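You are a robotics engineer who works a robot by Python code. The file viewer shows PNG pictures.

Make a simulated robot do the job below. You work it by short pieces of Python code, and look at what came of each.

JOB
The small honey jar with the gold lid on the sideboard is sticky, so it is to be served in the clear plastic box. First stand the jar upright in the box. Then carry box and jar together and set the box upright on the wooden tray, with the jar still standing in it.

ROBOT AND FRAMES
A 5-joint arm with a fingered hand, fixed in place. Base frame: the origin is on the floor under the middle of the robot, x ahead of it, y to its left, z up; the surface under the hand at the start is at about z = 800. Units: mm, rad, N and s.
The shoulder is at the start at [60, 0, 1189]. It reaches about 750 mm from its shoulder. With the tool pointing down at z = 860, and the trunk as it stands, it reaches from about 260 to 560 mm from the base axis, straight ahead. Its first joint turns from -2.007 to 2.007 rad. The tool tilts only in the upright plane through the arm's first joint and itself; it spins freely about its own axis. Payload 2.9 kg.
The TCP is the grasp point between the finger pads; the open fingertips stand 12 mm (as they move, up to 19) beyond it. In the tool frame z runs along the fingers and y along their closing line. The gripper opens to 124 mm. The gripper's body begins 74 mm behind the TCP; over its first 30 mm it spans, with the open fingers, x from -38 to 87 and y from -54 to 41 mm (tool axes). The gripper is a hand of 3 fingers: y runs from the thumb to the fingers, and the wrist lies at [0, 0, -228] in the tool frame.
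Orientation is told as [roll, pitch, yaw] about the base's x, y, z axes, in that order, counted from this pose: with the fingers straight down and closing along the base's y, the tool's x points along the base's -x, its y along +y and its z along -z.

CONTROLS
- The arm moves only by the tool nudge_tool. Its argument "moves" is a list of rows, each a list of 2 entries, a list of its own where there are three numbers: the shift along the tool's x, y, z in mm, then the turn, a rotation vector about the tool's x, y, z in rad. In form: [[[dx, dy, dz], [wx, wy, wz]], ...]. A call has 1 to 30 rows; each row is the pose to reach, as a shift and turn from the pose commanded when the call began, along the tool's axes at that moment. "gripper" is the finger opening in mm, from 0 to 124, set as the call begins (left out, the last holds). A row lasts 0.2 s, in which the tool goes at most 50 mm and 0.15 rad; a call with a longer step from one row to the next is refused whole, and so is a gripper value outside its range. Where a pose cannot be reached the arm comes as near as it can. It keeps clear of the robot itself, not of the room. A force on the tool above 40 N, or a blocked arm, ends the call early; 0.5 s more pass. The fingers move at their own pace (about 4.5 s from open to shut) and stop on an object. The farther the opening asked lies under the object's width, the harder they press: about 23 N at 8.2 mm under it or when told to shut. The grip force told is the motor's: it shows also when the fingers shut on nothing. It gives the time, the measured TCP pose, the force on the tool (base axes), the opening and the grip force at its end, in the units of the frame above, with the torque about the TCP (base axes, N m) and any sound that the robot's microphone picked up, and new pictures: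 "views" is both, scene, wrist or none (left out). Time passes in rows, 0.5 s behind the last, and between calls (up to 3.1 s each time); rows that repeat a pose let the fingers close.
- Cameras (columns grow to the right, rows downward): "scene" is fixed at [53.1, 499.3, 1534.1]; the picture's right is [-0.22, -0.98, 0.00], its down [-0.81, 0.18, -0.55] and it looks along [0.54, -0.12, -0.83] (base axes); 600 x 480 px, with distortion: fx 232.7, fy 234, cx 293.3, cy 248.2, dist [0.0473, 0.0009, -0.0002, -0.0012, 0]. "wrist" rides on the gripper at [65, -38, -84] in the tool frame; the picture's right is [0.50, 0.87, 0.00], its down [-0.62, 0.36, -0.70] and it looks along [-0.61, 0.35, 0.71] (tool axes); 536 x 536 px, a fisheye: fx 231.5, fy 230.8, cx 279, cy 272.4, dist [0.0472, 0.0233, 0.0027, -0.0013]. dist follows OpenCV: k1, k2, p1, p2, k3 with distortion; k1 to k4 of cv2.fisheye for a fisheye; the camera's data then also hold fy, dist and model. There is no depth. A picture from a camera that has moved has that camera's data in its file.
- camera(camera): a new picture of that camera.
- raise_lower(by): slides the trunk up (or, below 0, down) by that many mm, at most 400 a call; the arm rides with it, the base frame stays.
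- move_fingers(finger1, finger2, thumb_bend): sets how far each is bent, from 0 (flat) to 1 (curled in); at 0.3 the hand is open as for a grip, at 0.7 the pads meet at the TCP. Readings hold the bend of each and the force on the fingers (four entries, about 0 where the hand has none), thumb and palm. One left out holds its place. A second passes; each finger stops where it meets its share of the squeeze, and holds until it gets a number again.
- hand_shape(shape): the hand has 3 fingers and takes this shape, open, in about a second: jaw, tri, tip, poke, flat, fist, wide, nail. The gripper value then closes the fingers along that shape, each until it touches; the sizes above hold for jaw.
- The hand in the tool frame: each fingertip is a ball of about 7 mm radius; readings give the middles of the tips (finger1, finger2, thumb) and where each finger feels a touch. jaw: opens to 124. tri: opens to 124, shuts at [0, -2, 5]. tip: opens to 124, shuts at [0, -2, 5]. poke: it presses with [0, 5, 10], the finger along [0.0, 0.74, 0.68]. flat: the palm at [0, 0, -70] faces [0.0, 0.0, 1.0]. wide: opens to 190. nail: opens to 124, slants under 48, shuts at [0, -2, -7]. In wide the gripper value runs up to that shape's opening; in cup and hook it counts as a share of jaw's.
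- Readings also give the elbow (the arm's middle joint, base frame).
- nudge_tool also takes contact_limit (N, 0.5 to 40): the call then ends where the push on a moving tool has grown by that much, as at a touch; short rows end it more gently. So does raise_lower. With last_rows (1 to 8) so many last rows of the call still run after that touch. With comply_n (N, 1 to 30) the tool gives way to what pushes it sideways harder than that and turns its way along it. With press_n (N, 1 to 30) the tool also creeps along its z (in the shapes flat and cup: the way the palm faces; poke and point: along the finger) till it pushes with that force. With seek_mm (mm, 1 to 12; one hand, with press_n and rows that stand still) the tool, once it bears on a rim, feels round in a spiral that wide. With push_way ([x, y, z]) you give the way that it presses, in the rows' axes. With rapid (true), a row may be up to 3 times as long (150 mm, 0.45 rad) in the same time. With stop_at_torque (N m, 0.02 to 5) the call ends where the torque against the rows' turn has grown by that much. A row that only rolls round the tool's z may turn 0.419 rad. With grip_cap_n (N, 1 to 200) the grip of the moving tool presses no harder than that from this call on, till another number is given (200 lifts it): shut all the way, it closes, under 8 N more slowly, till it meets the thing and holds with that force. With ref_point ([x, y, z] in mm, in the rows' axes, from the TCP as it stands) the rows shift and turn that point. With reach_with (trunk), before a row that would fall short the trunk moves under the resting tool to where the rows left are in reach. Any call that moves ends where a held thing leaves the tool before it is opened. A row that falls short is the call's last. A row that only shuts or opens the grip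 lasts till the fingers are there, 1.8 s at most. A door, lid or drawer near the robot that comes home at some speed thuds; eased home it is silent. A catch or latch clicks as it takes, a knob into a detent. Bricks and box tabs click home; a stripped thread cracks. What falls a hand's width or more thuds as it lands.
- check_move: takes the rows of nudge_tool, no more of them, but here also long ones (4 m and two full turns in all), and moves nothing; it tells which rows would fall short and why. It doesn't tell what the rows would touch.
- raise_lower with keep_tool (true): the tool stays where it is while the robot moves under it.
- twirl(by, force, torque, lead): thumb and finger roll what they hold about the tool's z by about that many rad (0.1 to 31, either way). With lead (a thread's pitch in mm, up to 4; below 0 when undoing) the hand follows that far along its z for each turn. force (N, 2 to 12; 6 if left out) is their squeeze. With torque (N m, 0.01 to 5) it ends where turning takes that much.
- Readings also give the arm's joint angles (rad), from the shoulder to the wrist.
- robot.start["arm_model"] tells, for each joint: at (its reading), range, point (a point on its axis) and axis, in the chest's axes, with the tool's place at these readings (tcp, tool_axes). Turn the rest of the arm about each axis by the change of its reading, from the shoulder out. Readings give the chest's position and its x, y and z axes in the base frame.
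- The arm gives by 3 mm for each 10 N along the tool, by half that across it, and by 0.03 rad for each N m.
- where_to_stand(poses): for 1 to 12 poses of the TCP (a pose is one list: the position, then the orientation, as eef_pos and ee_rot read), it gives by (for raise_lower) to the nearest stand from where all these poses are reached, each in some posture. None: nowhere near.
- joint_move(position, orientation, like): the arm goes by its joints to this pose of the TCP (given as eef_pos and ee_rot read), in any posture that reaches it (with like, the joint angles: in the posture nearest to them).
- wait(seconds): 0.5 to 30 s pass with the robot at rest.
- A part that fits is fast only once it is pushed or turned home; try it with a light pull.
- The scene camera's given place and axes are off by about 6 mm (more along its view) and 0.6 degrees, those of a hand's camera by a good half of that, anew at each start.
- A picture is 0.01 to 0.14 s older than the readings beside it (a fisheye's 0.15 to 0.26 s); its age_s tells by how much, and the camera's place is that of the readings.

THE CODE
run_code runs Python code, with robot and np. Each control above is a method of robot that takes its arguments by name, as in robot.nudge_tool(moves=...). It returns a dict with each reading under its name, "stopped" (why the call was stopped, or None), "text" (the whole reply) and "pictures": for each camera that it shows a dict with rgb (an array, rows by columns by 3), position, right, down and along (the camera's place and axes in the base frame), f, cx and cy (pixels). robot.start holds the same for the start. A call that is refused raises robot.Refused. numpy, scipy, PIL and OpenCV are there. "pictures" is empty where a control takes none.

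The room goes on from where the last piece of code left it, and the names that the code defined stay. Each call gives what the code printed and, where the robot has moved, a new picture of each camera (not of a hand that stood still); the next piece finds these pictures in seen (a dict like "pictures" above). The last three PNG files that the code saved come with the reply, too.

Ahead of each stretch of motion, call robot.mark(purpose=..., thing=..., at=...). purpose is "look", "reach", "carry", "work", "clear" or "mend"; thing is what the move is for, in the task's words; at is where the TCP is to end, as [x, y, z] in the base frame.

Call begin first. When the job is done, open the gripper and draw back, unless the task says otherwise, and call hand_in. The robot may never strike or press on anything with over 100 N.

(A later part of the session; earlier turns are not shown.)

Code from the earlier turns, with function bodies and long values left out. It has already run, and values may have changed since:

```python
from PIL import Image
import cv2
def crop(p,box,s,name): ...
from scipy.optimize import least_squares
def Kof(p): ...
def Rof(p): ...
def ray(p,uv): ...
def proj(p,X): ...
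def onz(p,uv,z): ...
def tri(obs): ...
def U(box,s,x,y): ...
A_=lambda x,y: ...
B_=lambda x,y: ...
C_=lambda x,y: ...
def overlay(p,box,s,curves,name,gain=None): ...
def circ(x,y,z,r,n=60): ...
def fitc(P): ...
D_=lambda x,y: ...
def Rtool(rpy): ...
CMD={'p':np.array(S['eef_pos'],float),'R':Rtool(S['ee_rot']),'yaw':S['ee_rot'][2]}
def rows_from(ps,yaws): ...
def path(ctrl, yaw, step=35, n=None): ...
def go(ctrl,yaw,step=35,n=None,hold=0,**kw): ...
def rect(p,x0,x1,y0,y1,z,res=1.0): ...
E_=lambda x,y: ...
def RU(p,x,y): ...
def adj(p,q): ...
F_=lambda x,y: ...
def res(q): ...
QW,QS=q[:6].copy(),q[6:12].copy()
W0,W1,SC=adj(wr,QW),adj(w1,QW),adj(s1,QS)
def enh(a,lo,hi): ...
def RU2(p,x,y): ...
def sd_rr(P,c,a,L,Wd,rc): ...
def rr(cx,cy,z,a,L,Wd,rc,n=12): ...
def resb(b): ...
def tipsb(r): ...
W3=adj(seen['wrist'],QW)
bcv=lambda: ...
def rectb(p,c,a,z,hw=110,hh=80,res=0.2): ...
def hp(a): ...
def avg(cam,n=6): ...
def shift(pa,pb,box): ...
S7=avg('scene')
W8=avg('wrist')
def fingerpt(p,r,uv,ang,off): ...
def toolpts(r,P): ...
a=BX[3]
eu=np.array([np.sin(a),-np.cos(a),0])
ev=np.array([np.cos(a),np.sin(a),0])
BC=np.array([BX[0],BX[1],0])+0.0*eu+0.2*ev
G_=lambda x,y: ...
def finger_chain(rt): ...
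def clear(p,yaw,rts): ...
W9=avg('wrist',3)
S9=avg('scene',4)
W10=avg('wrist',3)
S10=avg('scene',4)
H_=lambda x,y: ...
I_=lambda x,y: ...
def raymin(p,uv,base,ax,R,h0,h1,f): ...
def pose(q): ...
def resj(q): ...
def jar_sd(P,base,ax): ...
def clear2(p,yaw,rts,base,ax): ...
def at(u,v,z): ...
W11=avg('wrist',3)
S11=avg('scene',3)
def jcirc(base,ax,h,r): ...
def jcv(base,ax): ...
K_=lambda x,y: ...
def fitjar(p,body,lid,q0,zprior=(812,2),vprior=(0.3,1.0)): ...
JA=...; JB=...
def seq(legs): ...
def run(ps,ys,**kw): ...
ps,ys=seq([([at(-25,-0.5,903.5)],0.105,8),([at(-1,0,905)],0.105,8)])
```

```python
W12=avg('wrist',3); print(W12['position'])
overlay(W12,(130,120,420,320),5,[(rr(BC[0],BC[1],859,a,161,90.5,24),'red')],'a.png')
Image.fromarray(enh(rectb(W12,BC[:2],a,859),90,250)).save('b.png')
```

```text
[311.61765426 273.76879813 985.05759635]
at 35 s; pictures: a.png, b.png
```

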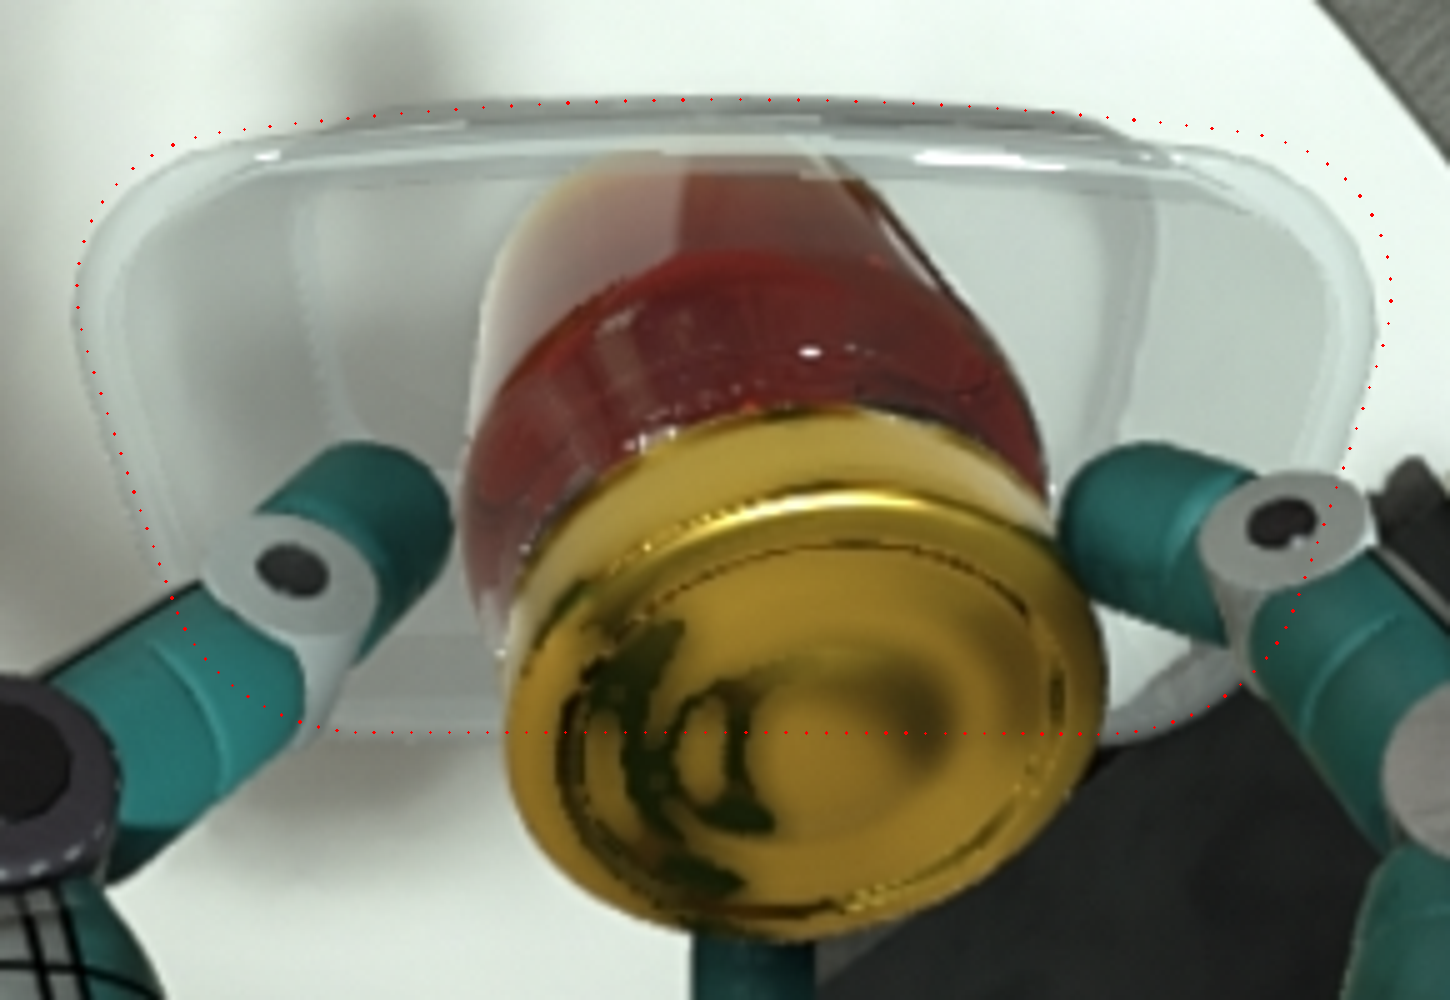

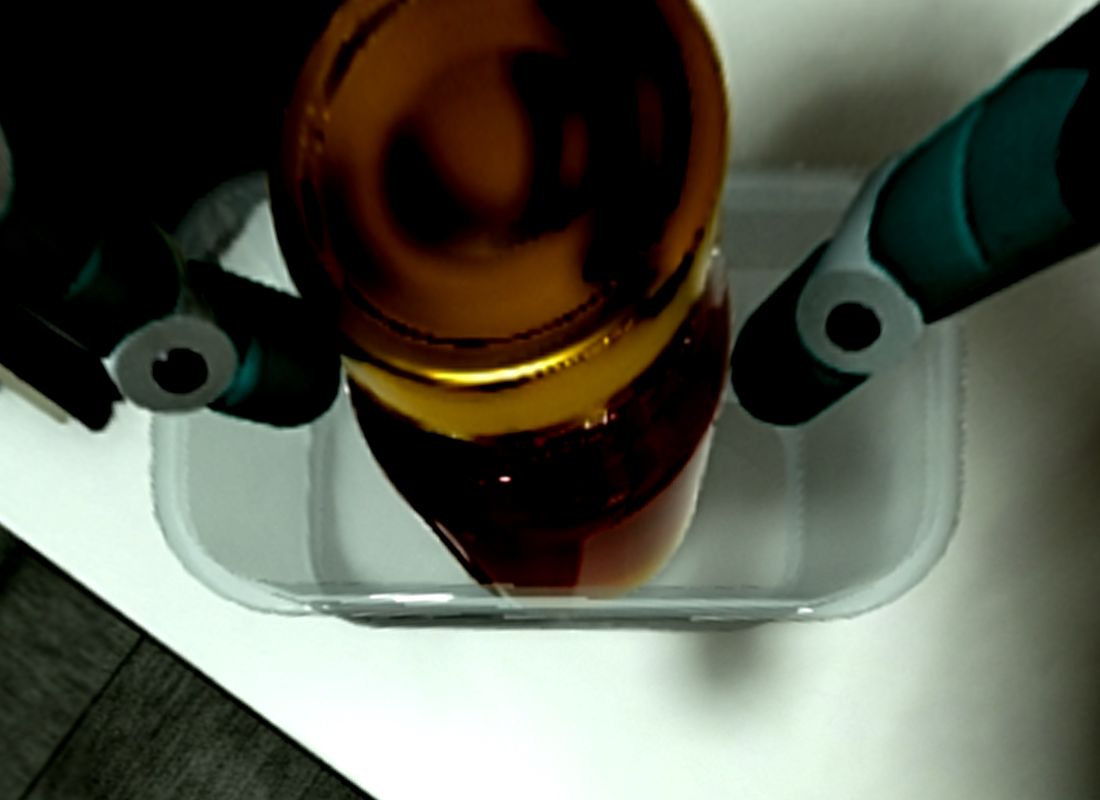

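```python
L_=lambda x,y:U((130,120),5,x,y)
JB,JA=fitjar(W12,[L_(*u) for u in [(482,305),(500,250),(540,200),(470,400),(462,500),(860,180),(920,250),(980,325),(1025,400)]],
 [L_(*u) for u in [(508,620),(503,720),(530,815),(620,900),(760,942),(880,930),(1000,867),(1080,775),(1108,680),(1090,590),(1050,520),(920,420),(800,408),(680,435),(560,510)]],[4,0.5,812,-0.1,0],vprior=(1.5,1))
```

```text
base uvz [  5.1   2.  813.1] lean u,v deg [-8.1 -0.4] R 34.3 lid uvz -8.5 1.3 909.1 max res 2.4
at 35 s; pictures: none, as the robot has not moved
```

```python
p1=CMD['p']+2.5*eu+0.7*ev
robot.mark(purpose='mend',thing='honey jar',at=p1.round().tolist())
R13=run(np.array([p1]*5),[0.105]*5,gripper=42)
```

```text
time: 35.6
eef_pos: [372.1, 315.3, 906.4]
ee_rot: [-0.001, -0.003, 0.11]
wrist_force: [0.6, 0.3, -1.1]
mean force: [-0.81, 0.35, -0.13]
ft_torque: [0.01, -0.02, 0.03]
grip_width: 53.6
gripper_force: 23.1
shape: jaw
bend: [0.52, 0.53, 0.53]
finger forces: [20.3, 18.2, 0.0, 0.0, 16.0, 0.0]
fingertips: [[29.9, 17.9, 5.2], [-27.0, 15.5, 3.4], [-0.1, -29.6, 3.5]]
touch: [[27.0, 16.3, 3.8], [-24.8, 15.2, 4.5], [1.3, -25.5, 3.7]]
joint angles: [-0.787, 1.096, 0.0, 1.389, 0.0, 0.651, -0.892]
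elbow: [252.4, 196.8, 1292.7]
joints allow a turn about the tool's z of: [3.84, -2.094]
trunk travel left (down, up): [-730.0, 260.0]
chest position: [1.0, 3.3, 1188.6]
chest axes: [[1.0, -0.0001, -0.0006], [0.0001, 1.0, -0.0026], [0.0006, 0.0026, 1.0]]
tcp u,v 0.6 0.9
at 36 s; pictures: scene, wrist
```

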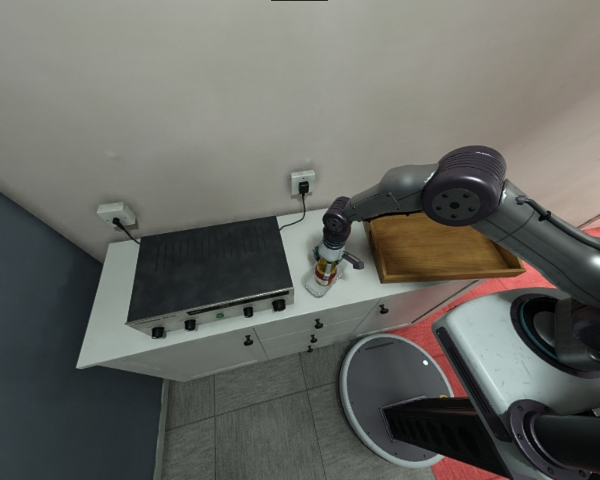

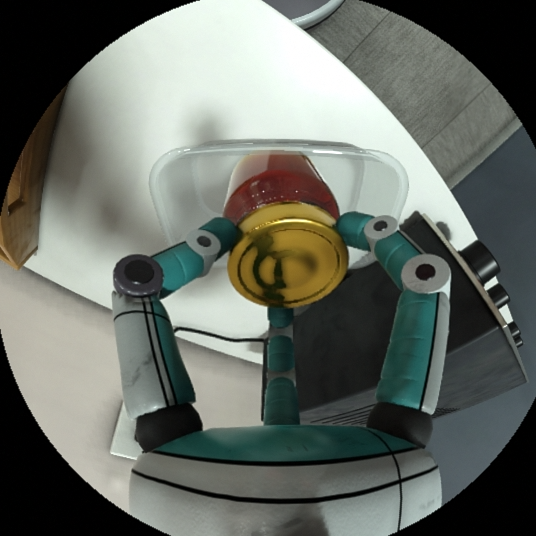

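```python
W13=avg('wrist',3); print(W13['position'],(W13['position']-BC)@eu)
print('lid',shift(W12,W13,(245,215,335,300)),'low',shift(W12,W13,(220,155,250,200)),shift(W12,W13,(300,156,335,195)))
overlay(W13,(130,120,420,320),5,[(rr(BC[0],BC[1],859,a,161,90.5,24),'red')],'a.png')
Image.fromarray(enh(rectb(W13,BC[:2],a,859),90,250)).save('b.png')
```

```text
[315.11964682 270.56821994 985.15976938] 3.1977516660592644
lid [-0.85  0.14] low [ 2.6  -2.34] [ 1.32 -0.03]
at 36 s; pictures: a.png, b.png
```

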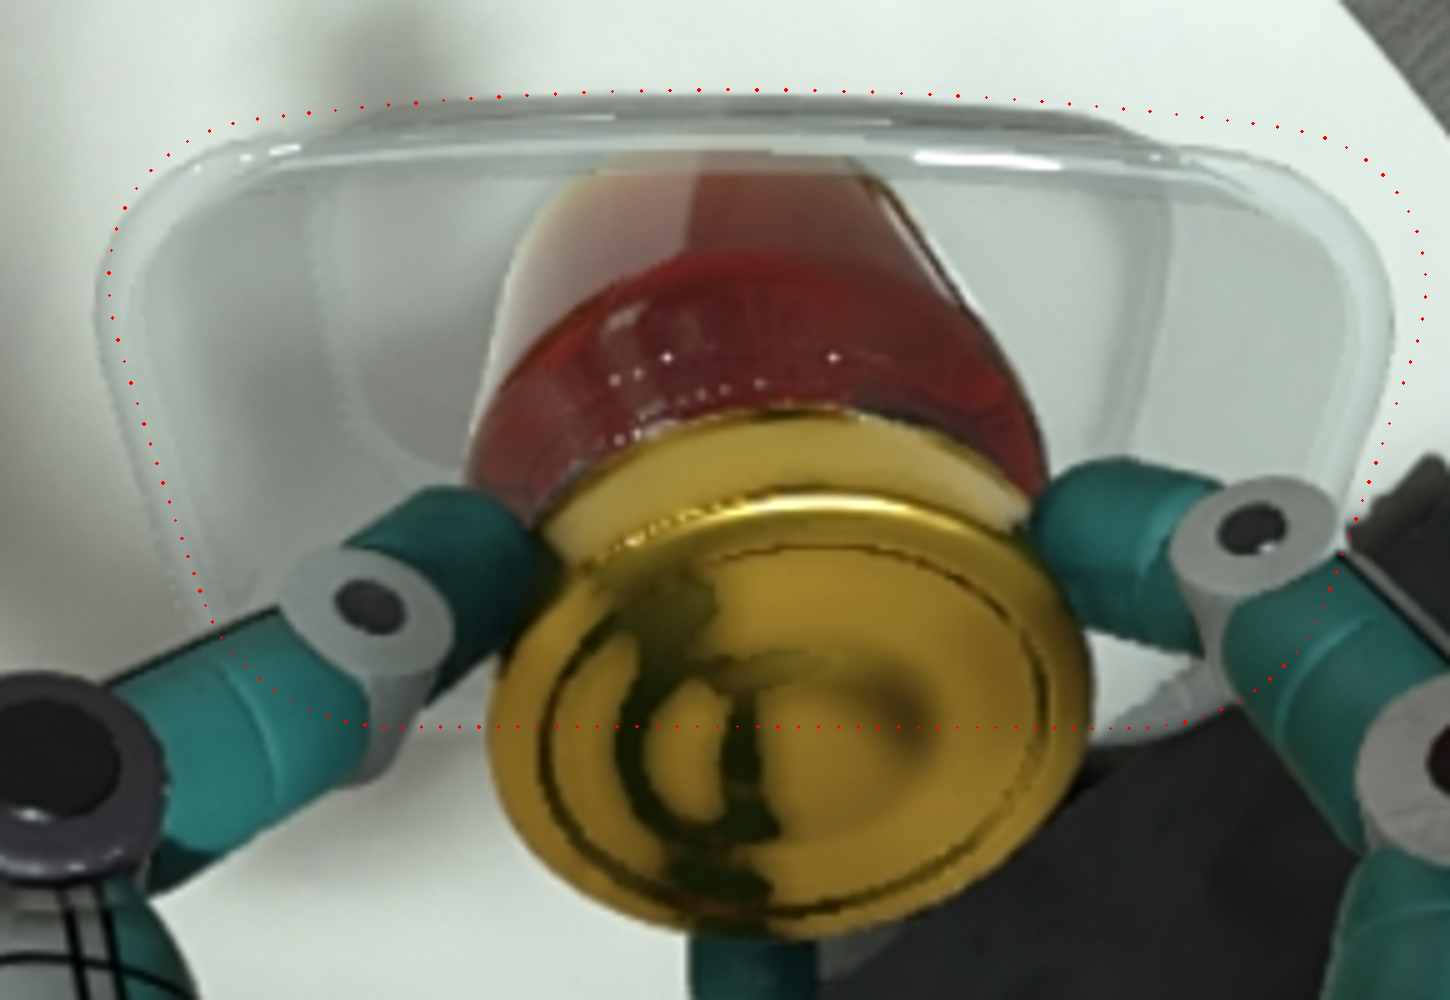

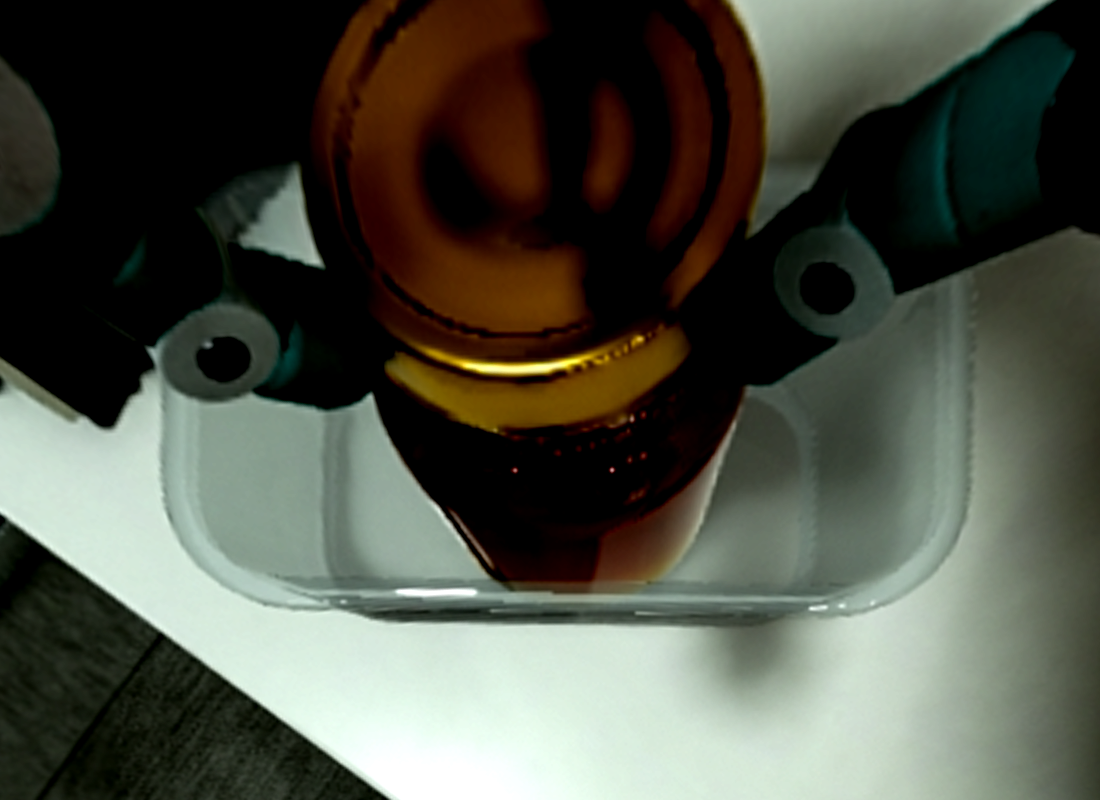

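```python
JB,JA=fitjar(W13,[L_(*u) for u in [(500,295),(518,245),(555,200),(480,400),(465,480),(890,195),(935,255),(985,325),(1027,400)]],
 [L_(*u) for u in [(487,720),(512,812),(600,897),(750,940),(870,930),(990,870),(1068,782),(1096,690),(1080,600),(910,420),(800,408),(680,430),(570,495)]],[6,2,812,-0.1,0],vprior=(2.5,1))
M_=lambda x,y:U((130,90),4,x,y)
keep=BC.copy(); BC=np.array([386.3,-33,0])
fitjar(W3,[M_(*u) for u in [(435,305),(470,258),(520,222),(600,206),(400,392),(372,462),(690,222),(740,265),(780,335),(825,420)]],
 [M_(*u) for u in [(358,680),(380,765),(460,838),(600,872),(740,845),(825,775),(860,680),(600,430),(500,452),(710,452)]],[0,0,810,0,0],zprior=(810,2),vprior=(0,2))
BC=keep
```

```text
base uvz [  7.2   3.2 812.7] lean u,v deg [-5.6 -0.4] R 34.4 lid uvz -2.2 2.6 909.2 max res 1.4
base uvz [  1.2  -2.2 812.6] lean u,v deg [-0.4  0. ] R 34.5 lid uvz 0.5 -2.1 909.6 max res 1.5
at 36 s; pictures: none, as the robot has not moved
```

```python
PG=CMD['p'].copy()
robot.mark(purpose='mend',thing='honey jar',at=(PG-40*eu).round().tolist())
ps,ys=path([PG+[0,0,11]],0.105,n=3)
R14=run(ps,ys,views='wrist')
W14=adj(R14['pictures']['wrist'],QW); print(W14['position'])
for nm,box in dict(lid=(245,215,335,300),low=(300,160,335,195),rimL=(143,145,195,195),rimR=(365,140,415,195)).items(): print(nm,shift(W13,W14,box))
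Image.fromarray(enh(rectb(W14,BC[:2],a,859),90,250)).save('b.png')
```

```text
time: 36.6
eef_pos: [370.9, 313.8, 916.7]
ee_rot: [-0.001, -0.003, 0.11]
wrist_force: [0.0, -0.8, -5.6]
ft_torque: [0.01, 0.0, -0.05]
grip_width: 53.6
gripper_force: 23.3
shape: jaw
bend: [0.52, 0.53, 0.53]
finger forces: [20.5, 18.1, 0.1, 0.1, 15.5, 0.0]
fingertips: [[29.9, 17.9, 5.2], [-27.0, 15.5, 3.4], [-0.1, -29.6, 3.5]]
touch: [[27.5, 16.4, 4.3], [-24.8, 14.8, 4.3], [0.9, -26.0, 3.9]]
joint angles: [-0.787, 1.063, 0.0, 1.412, 0.0, 0.663, -0.892]
elbow: [251.6, 194.4, 1303.5]
joints allow a turn about the tool's z of: [3.84, -2.094]
trunk travel left (down, up): [-730.0, 260.0]
chest position: [1.5, 3.8, 1188.7]
chest axes: [[1.0, 0.0, -0.0011], [0.0, 1.0, -0.0029], [0.0011, 0.0029, 1.0]]
tcp u,v 1.1 -1.0
[313.92549445 270.16597767 995.4637322 ]
lid [ 0.02 -0.64]
low [ 0.05 -0.07]
rimL [ 0.59 -0.41]
rimR [-0.96  0.33]
at 37 s; pictures: scene, wrist, b.png
```

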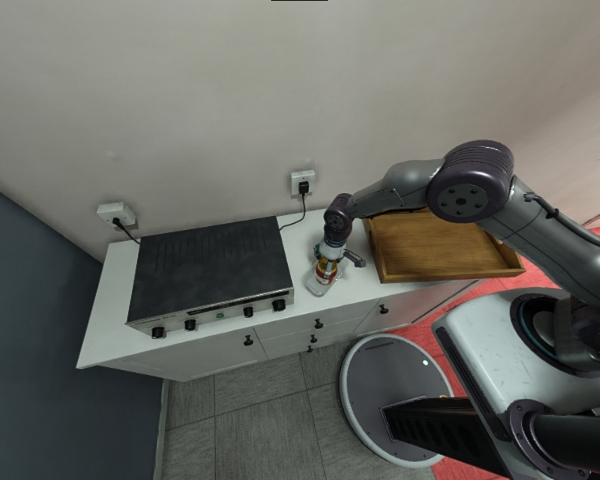

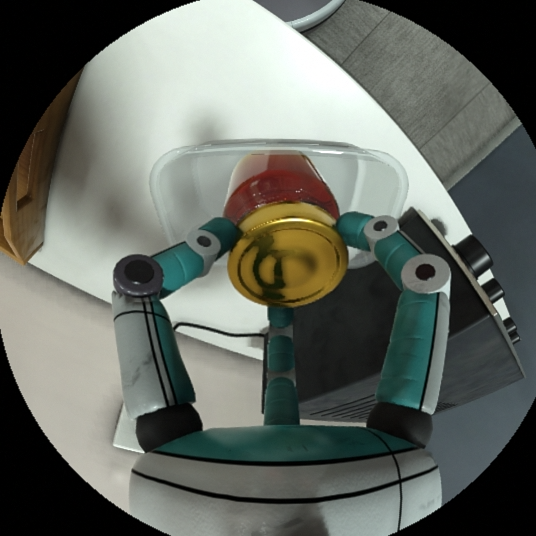

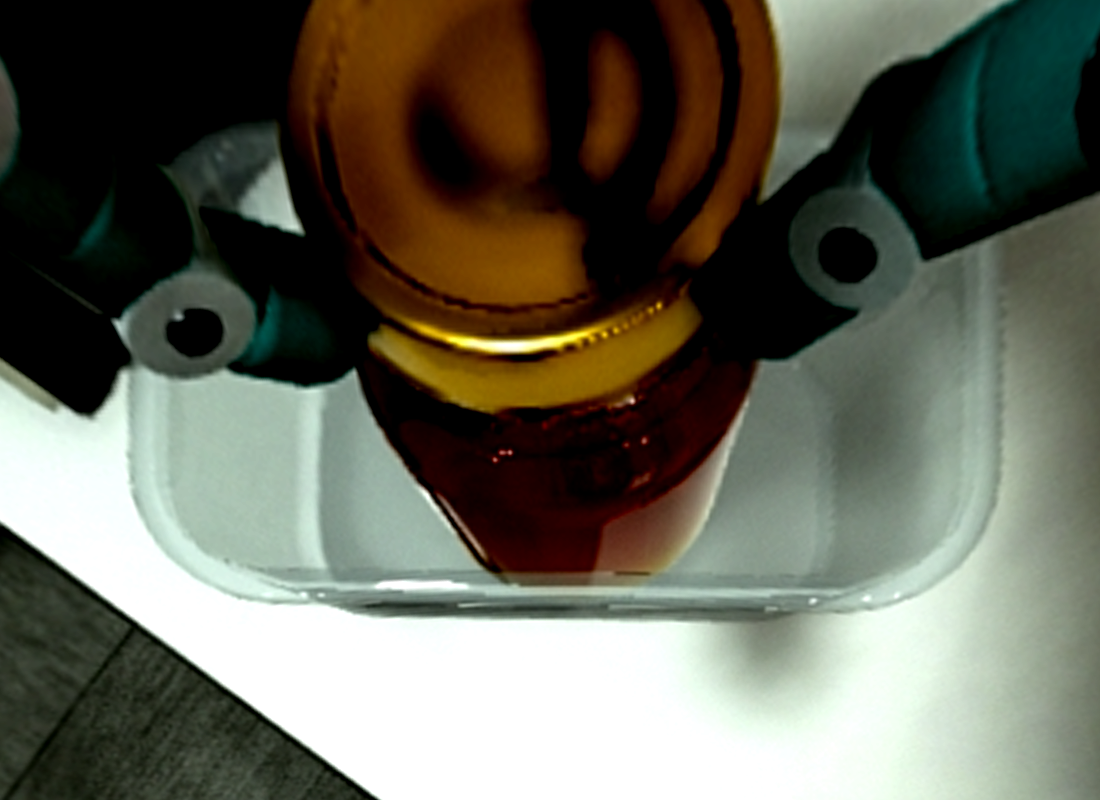

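```python
PAT=dict(lid=(245,215,335,300),low=(300,160,335,195),rimL=(143,145,195,195),rimR=(365,140,415,195))
for i in range(2):
    w=robot.wait(seconds=0.7); p=avg('wrist',2)
    print(w['time'],w['mean force'],w['ft_torque'],{k:shift(W14,p,b).tolist() for k,b in PAT.items()})
```

```text
37.4 [0.08, -0.18, -6.51] [-0.03, 0.01, 0.0] {'lid': [-0.01, -0.02], 'low': [-0.02, -0.05], 'rimL': [0.08, -0.03], 'rimR': [-0.14, 0.07]}
38.1 [0.17, -0.09, -5.95] [-0.01, 0.04, 0.0] {'lid': [0.03, -0.01], 'low': [0.03, 0.01], 'rimL': [0.13, -0.03], 'rimR': [-0.14, 0.08]}
at 38 s; pictures: scene, wrist
```

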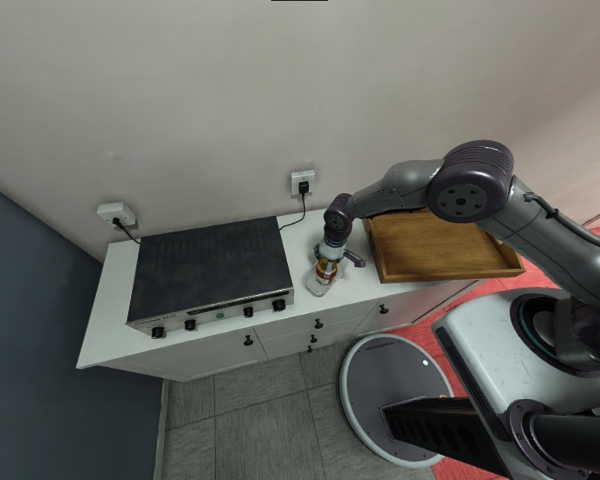

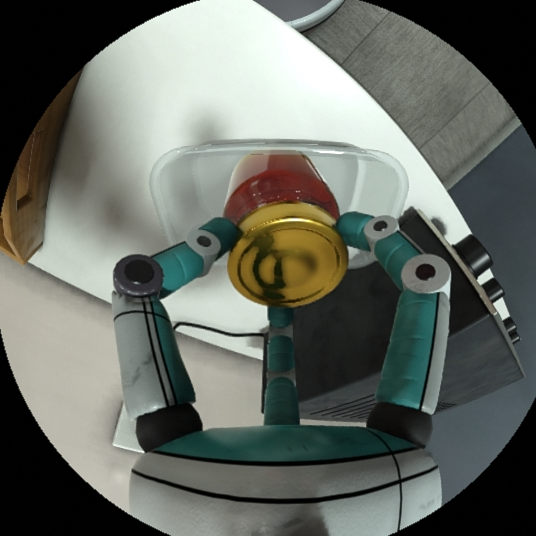

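```python
def shift2(pa,pb,box,init=(0,0)):
    a_=cv2.cvtColor(pa['rgb'],cv2.COLOR_RGB2GRAY).astype(np.float32); b=cv2.cvtColor(pb['rgb'],cv2.COLOR_RGB2GRAY).astype(np.float32)
    t=a_[box[1]:box[3],box[0]:box[2]]; M=np.array([[1,0,box[0]+init[0]],[0,1,box[1]+init[1]]],np.float32)
    cc,M=cv2.findTransformECC(t,b,M,cv2.MOTION_TRANSLATION,(3,100,1e-6),None,3)
    return (M[:,2]-box[:2]).round(2).tolist(),round(cc,2)
for A0,B0,n in ((W8,W13,'8-13'),(W12,W13,'12-13')):
    print(n,((B0['position']-A0['position'])@np.array([eu,ev,[0,0,1]]).T).round(1))
    for nm,box in dict(rimL=(145,145,190,200),rimR=(370,140,420,195),tray=(5,230,50,280),amp=(470,240,520,310),cable=(172,320,250,350),edge=(290,5,345,40)).items(): print('  ',nm,shift2(A0,B0,box))
print('9-10',((W10['position']-W9['position'])@np.array([eu,ev,[0,0,1]]).T).round(1))
for nm,box in dict(cable=(62,315,98,400),socket=(30,395,85,450),amp=(195,350,262,400),floor=(465,100,520,240),shadow=(130,40,200,120)).items(): print('  ',nm,shift2(W9,W10,box))
for s,n in ((S7,'7'),(S9,'9'),(S10,'10'),(S11,'11')): print('scene',n,shift2(SC,s,(300,288,326,302)))
```

```text
8-13 [ 1.1  0.9 -0.6]
   rimL ([-4.02, 1.1], 0.97)
   rimR ([4.68, 5.1], 0.89)
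   tray ([-2.16, -1.38], 1.0)
   amp ([0.1, 1.19], 0.99)
   cable ([-0.54, -0.29], 0.95)
   edge ([2.25, -1.6], 1.0)
12-13 [4.6 0.9 0.1]
   rimL ([4.01, -1.05], 0.99)
   rimR ([4.21, -0.01], 0.99)
   tray ([1.49, -0.45], 1.0)
   amp ([3.66, -1.49], 0.94)
   cable ([3.04, -0.13], 0.99)
   edge ([4.9, -1.86], 0.98)
9-10 [-0.7  0.3  3.1]
   cable ([0.34, -0.08], 1.0)
   socket ([0.28, -0.23], 1.0)
   amp ([0.08, -0.15], 1.0)
   floor ([-0.16, -0.05], 1.0)
   shadow ([-0.14, 0.82], 1.0)
scene 7 ([-0.44, -0.01], 0.98)
scene 9 ([-0.55, 0.05], 0.98)
scene 10 ([-0.45, -0.03], 0.94)
scene 11 ([-0.59, -0.13], 0.79)
at 38 s; pictures: none, as the robot has not moved
```

```python
robot.mark(purpose='mend',thing='honey jar',at=PG.round().tolist())
ps,ys=path([PG+[0,0,-0.5]],0.105,n=4)
R15=run(ps,ys,views='wrist'); W15=adj(R15['pictures']['wrist'],QW)
R16=robot.nudge_tool(moves=[[[0,0,0],[0,0,0]]],gripper=68); print(R16['text'])
W16=avg('wrist',2)
print({k:shift2(W15,W16,b) for k,b in PAT.items()})
```

```text
time: 39.4
eef_pos: [372.3, 314.2, 905.2]
ee_rot: [-0.001, -0.003, 0.11]
wrist_force: [-0.4, 1.2, -3.6]
ft_torque: [0.03, 0.04, 0.02]
grip_width: 53.6
gripper_force: 22.9
shape: jaw
bend: [0.52, 0.53, 0.53]
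finger forces: [20.4, 18.6, 0.0, 0.1, 15.2, 0.1]
fingertips: [[29.9, 17.9, 5.2], [-27.0, 15.5, 3.4], [-0.1, -29.6, 3.5]]
touch: [[27.0, 15.7, 4.4], [-24.9, 15.6, 3.4], [1.6, -25.5, 5.0]]
joint angles: [-0.787, 1.091, 0.0, 1.4, 0.0, 0.646, -0.892]
elbow: [257.8, 191.8, 1294.3]
joints allow a turn about the tool's z of: [3.84, -2.094]
trunk travel left (down, up): [-730.0, 260.0]
chest position: [1.3, 3.8, 1188.8]
chest axes: [[1.0, 0.0, -0.0009], [0.0, 1.0, -0.0029], [0.0009, 0.0029, 1.0]]
tcp u,v 1.6 0.4
time: 40.4
eef_pos: [371.4, 315.1, 904.0]
ee_rot: [-0.001, -0.003, 0.11]
wrist_force: [-0.2, -0.1, -0.4]
mean force: [0.13, 0.1, -0.21]
ft_torque: [0.0, -0.02, 0.0]
grip_width: 67.6
gripper_force: 0.0
shape: jaw
bend: [0.48, 0.48, 0.48]
finger forces: [0.0, 0.0, 0.1, 0.0, 0.0, 0.0]
fingertips: [[36.0, 20.6, 4.6], [-35.0, 19.6, 5.7], [-0.6, -40.4, 5.8]]
joint angles: [-0.789, 1.094, 0.0, 1.396, 0.0, 0.646, -0.892]
elbow: [253.1, 193.6, 1293.7]
joints allow a turn about the tool's z of: [3.84, -2.094]
trunk travel left (down, up): [-730.0, 260.0]
chest position: [0.9, 3.2, 1188.5]
chest axes: [[1.0, 0.0, -0.0006], [0.0, 1.0, -0.0025], [0.0006, 0.0025, 1.0]]
{'lid': ([0.3, 1.36], 0.97), 'low': ([-0.1, 0.88], 1.0), 'rimL': ([-1.33, 1.14], 1.0), 'rimR': ([-0.35, 0.83], 1.0)}
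at 40 s; pictures: scene, wrist
```

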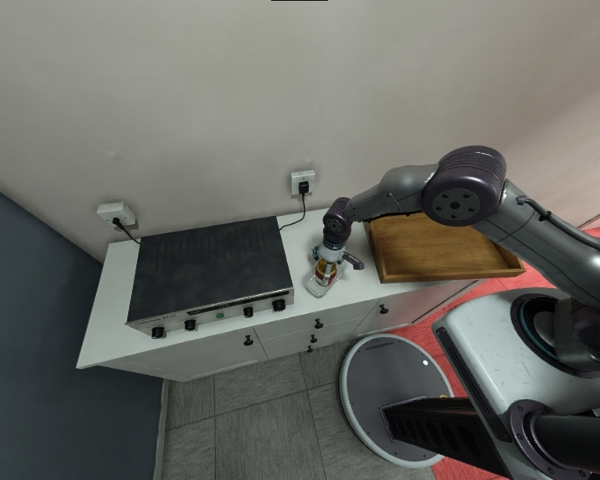

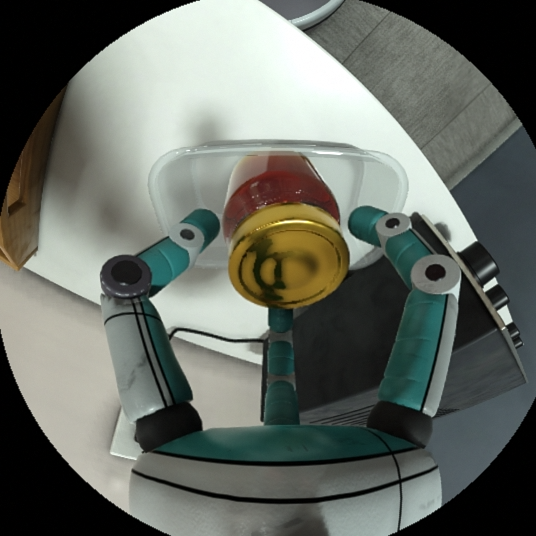

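```python
for i in range(2):
    w=robot.wait(seconds=1.0); p=avg('wrist',2)
    print(w['time'],w['finger forces'],{k:shift2(W16,p,b)[0] for k,b in PAT.items()})
W17=p
```

```text
41.4 [0.1, 0.1, 0.0, 0.1, 0.0, 0.0] {'lid': [0.15, -0.11], 'low': [0.05, -0.16], 'rimL': [0.17, -0.02], 'rimR': [-0.08, 0.03]}
42.4 [0.0, 0.0, 0.0, 0.0, 0.0, 0.0] {'lid': [0.13, -0.14], 'low': [0.01, -0.14], 'rimL': [0.18, -0.02], 'rimR': [-0.1, 0.06]}
at 42 s; pictures: scene, wrist
```

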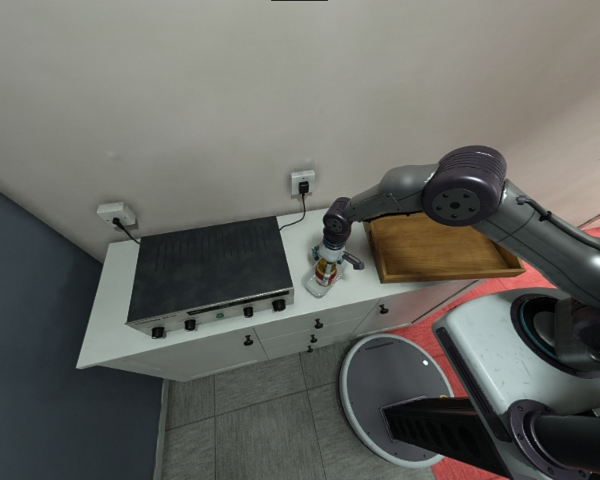

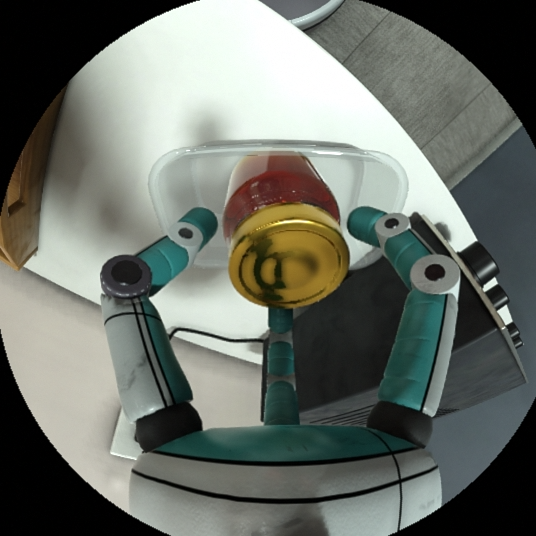

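```python
p1=CMD['p']+12*eu-1.0*ev+[0,0,1.5]
robot.mark(purpose='mend',thing='honey jar',at=p1.round().tolist())
ps,ys=path([p1],0.105,n=6)
R18=run(ps,ys)
W18=avg('wrist',3); print(W18['position'],(W18['position']-BC)@eu)
overlay(W18,(140,120,430,320),5,[],'a.png')
Image.fromarray(enh(rectb(W18,BC[:2],a,859),90,250)).save('b.png')
```

```text
time: 44.1
eef_pos: [377.8, 304.6, 907.9]
ee_rot: [-0.001, -0.003, 0.11]
wrist_force: [-1.1, -0.6, -0.5]
ft_torque: [-0.01, 0.01, -0.01]
grip_width: 67.9
gripper_force: 0.0
shape: jaw
bend: [0.47, 0.48, 0.48]
finger forces: [1.3, 0.1, 0.0, 0.1, 0.0, 0.0]
fingertips: [[36.0, 20.6, 4.6], [-35.0, 19.6, 5.7], [-0.6, -40.4, 5.8]]
touch: [[32.3, 18.8, 4.6], -, -]
joint angles: [-0.763, 1.086, 0.0, 1.41, 0.0, 0.642, -0.918]
elbow: [259.3, 192.6, 1296.2]
joints allow a turn about the tool's z of: [3.84, -2.094]
trunk travel left (down, up): [-730.0, 260.0]
chest position: [0.5, 3.2, 1188.5]
chest axes: [[1.0, 0.0, -0.0003], [0.0, 1.0, -0.0025], [0.0003, 0.0025, 1.0]]
tcp u,v 12.6 -0.8
[319.02464275 260.97431355 985.46036831] 13.250809676005542
at 44 s; pictures: scene, wrist, a.png, b.png
```

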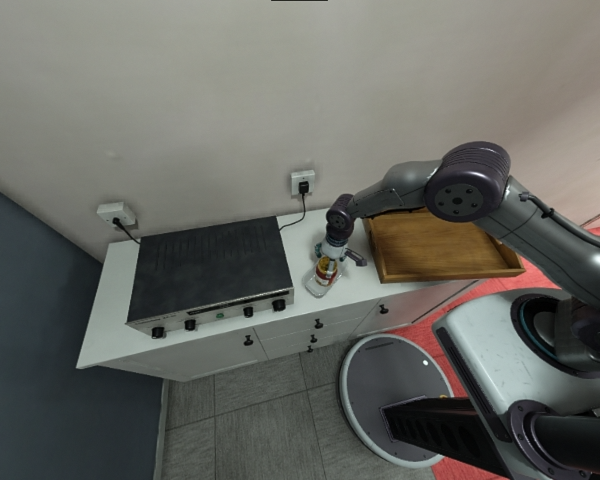

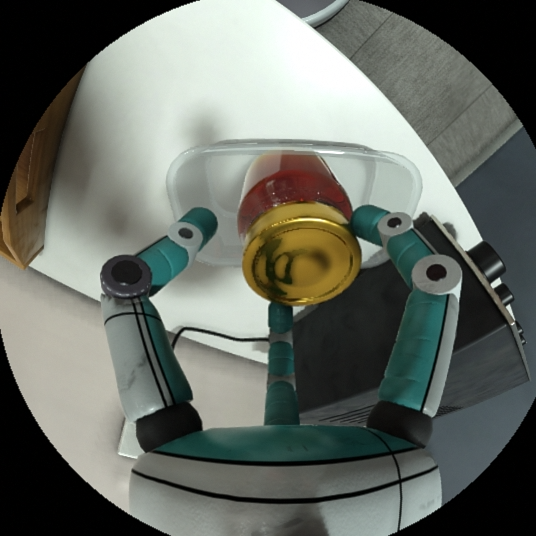

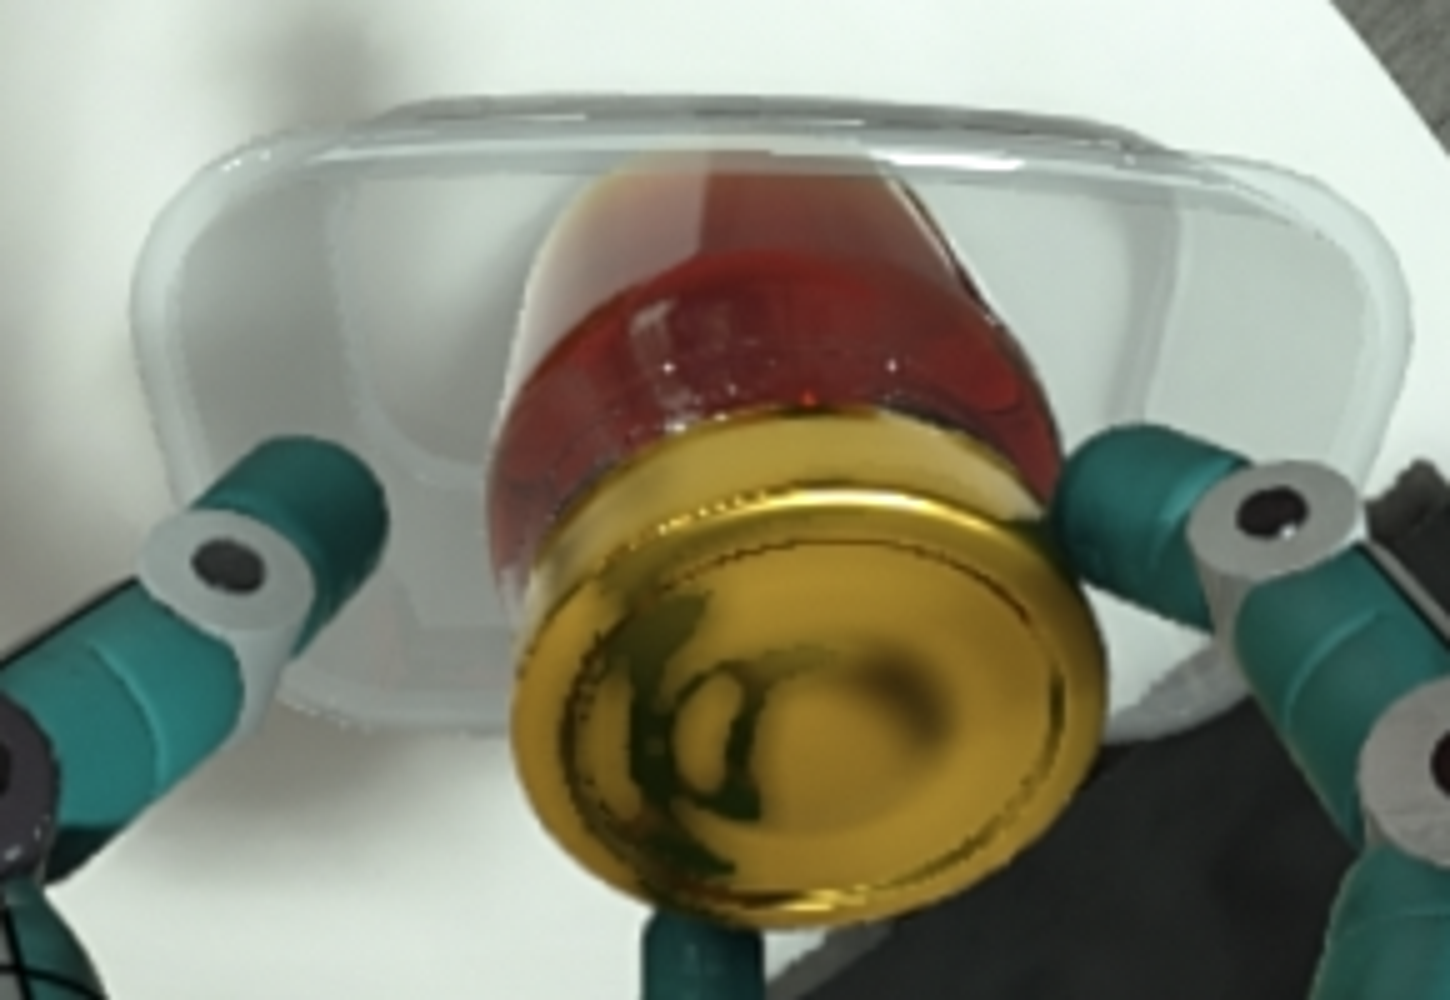

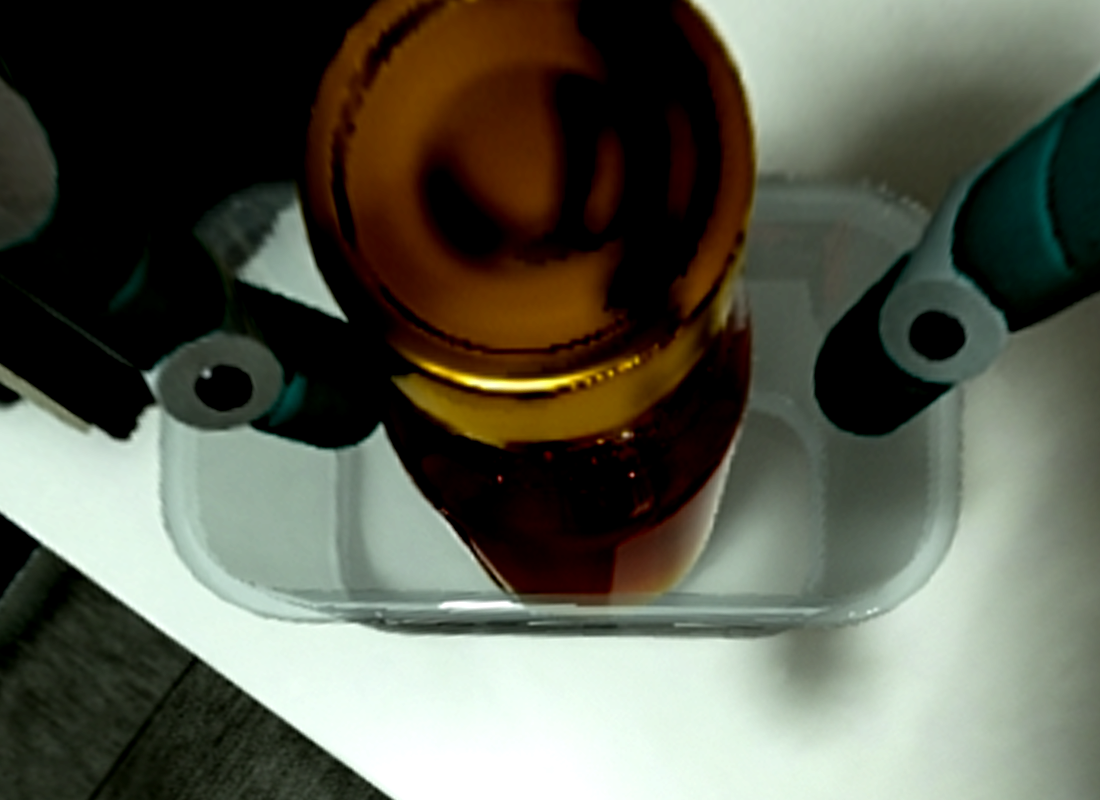

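```python
N_=lambda x,y:U((140,120),5,x,y)
JB,JA=fitjar(W18,[N_(*u) for u in [(520,298),(538,245),(575,198),(500,400),(486,500),(910,192),(955,255),(1002,325),(1042,400)]],
 [N_(*u) for u in [(511,720),(535,810),(620,890),(780,931),(890,921),(1010,860),(1083,775),(1109,680),(1090,590),(925,420),(810,405),(700,425),(590,485),(520,610)]],[6,1,812,-0.05,0],vprior=(0.7,1))
```

```text
base uvz [  6.1   0.6 811.5] lean u,v deg [-2.7 -0.2] R 34.3 lid uvz 1.6 0.3 908.4 max res 1.5
at 44 s; pictures: none, as the robot has not moved
```

```python
p1=CMD['p']+5.5*eu
robot.mark(purpose='mend',thing='honey jar',at=p1.round().tolist())
ps,ys=path([p1],0.105,n=3)
R19=run(ps,ys)
W19=avg('wrist',3); print(W19['position'],(W19['position']-BC)@eu)
overlay(W19,(140,120,430,320),5,[],'a.png')
Image.fromarray(enh(rectb(W19,BC[:2],a,859),90,250)).save('b.png')
print(CMD['p'])
```

```text
time: 44.9
eef_pos: [379.3, 300.1, 906.8]
ee_rot: [-0.001, -0.004, 0.108]
wrist_force: [-1.1, -0.2, 1.0]
ft_torque: [0.02, 0.04, 0.02]
grip_width: 67.3
gripper_force: 0.1
shape: jaw
bend: [0.48, 0.48, 0.48]
finger forces: [1.6, 0.1, 0.0, 0.0, 0.0, 0.0]
fingertips: [[35.0, 20.4, 5.9], [-35.0, 19.6, 5.7], [-0.6, -40.4, 5.8]]
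touch: [[31.2, 17.8, 5.0], -, -]
joint angles: [-0.75, 1.084, 0.0, 1.419, 0.0, 0.635, -0.929]
elbow: [261.6, 189.6, 1297.9]
joints allow a turn about the tool's z of: [3.84, -2.094]
trunk travel left (down, up): [-730.0, 260.0]
chest position: [0.5, 3.2, 1188.5]
chest axes: [[1.0, 0.0001, -0.0002], [-0.0001, 1.0, -0.0025], [0.0002, 0.0025, 1.0]]
tcp u,v 17.1 -2.2
[322.92316042 256.37258123 986.76058905] 19.265872681249046
[381.9604308  299.73531093 906.        ]
at 45 s; pictures: scene, wrist, a.png, b.png
```

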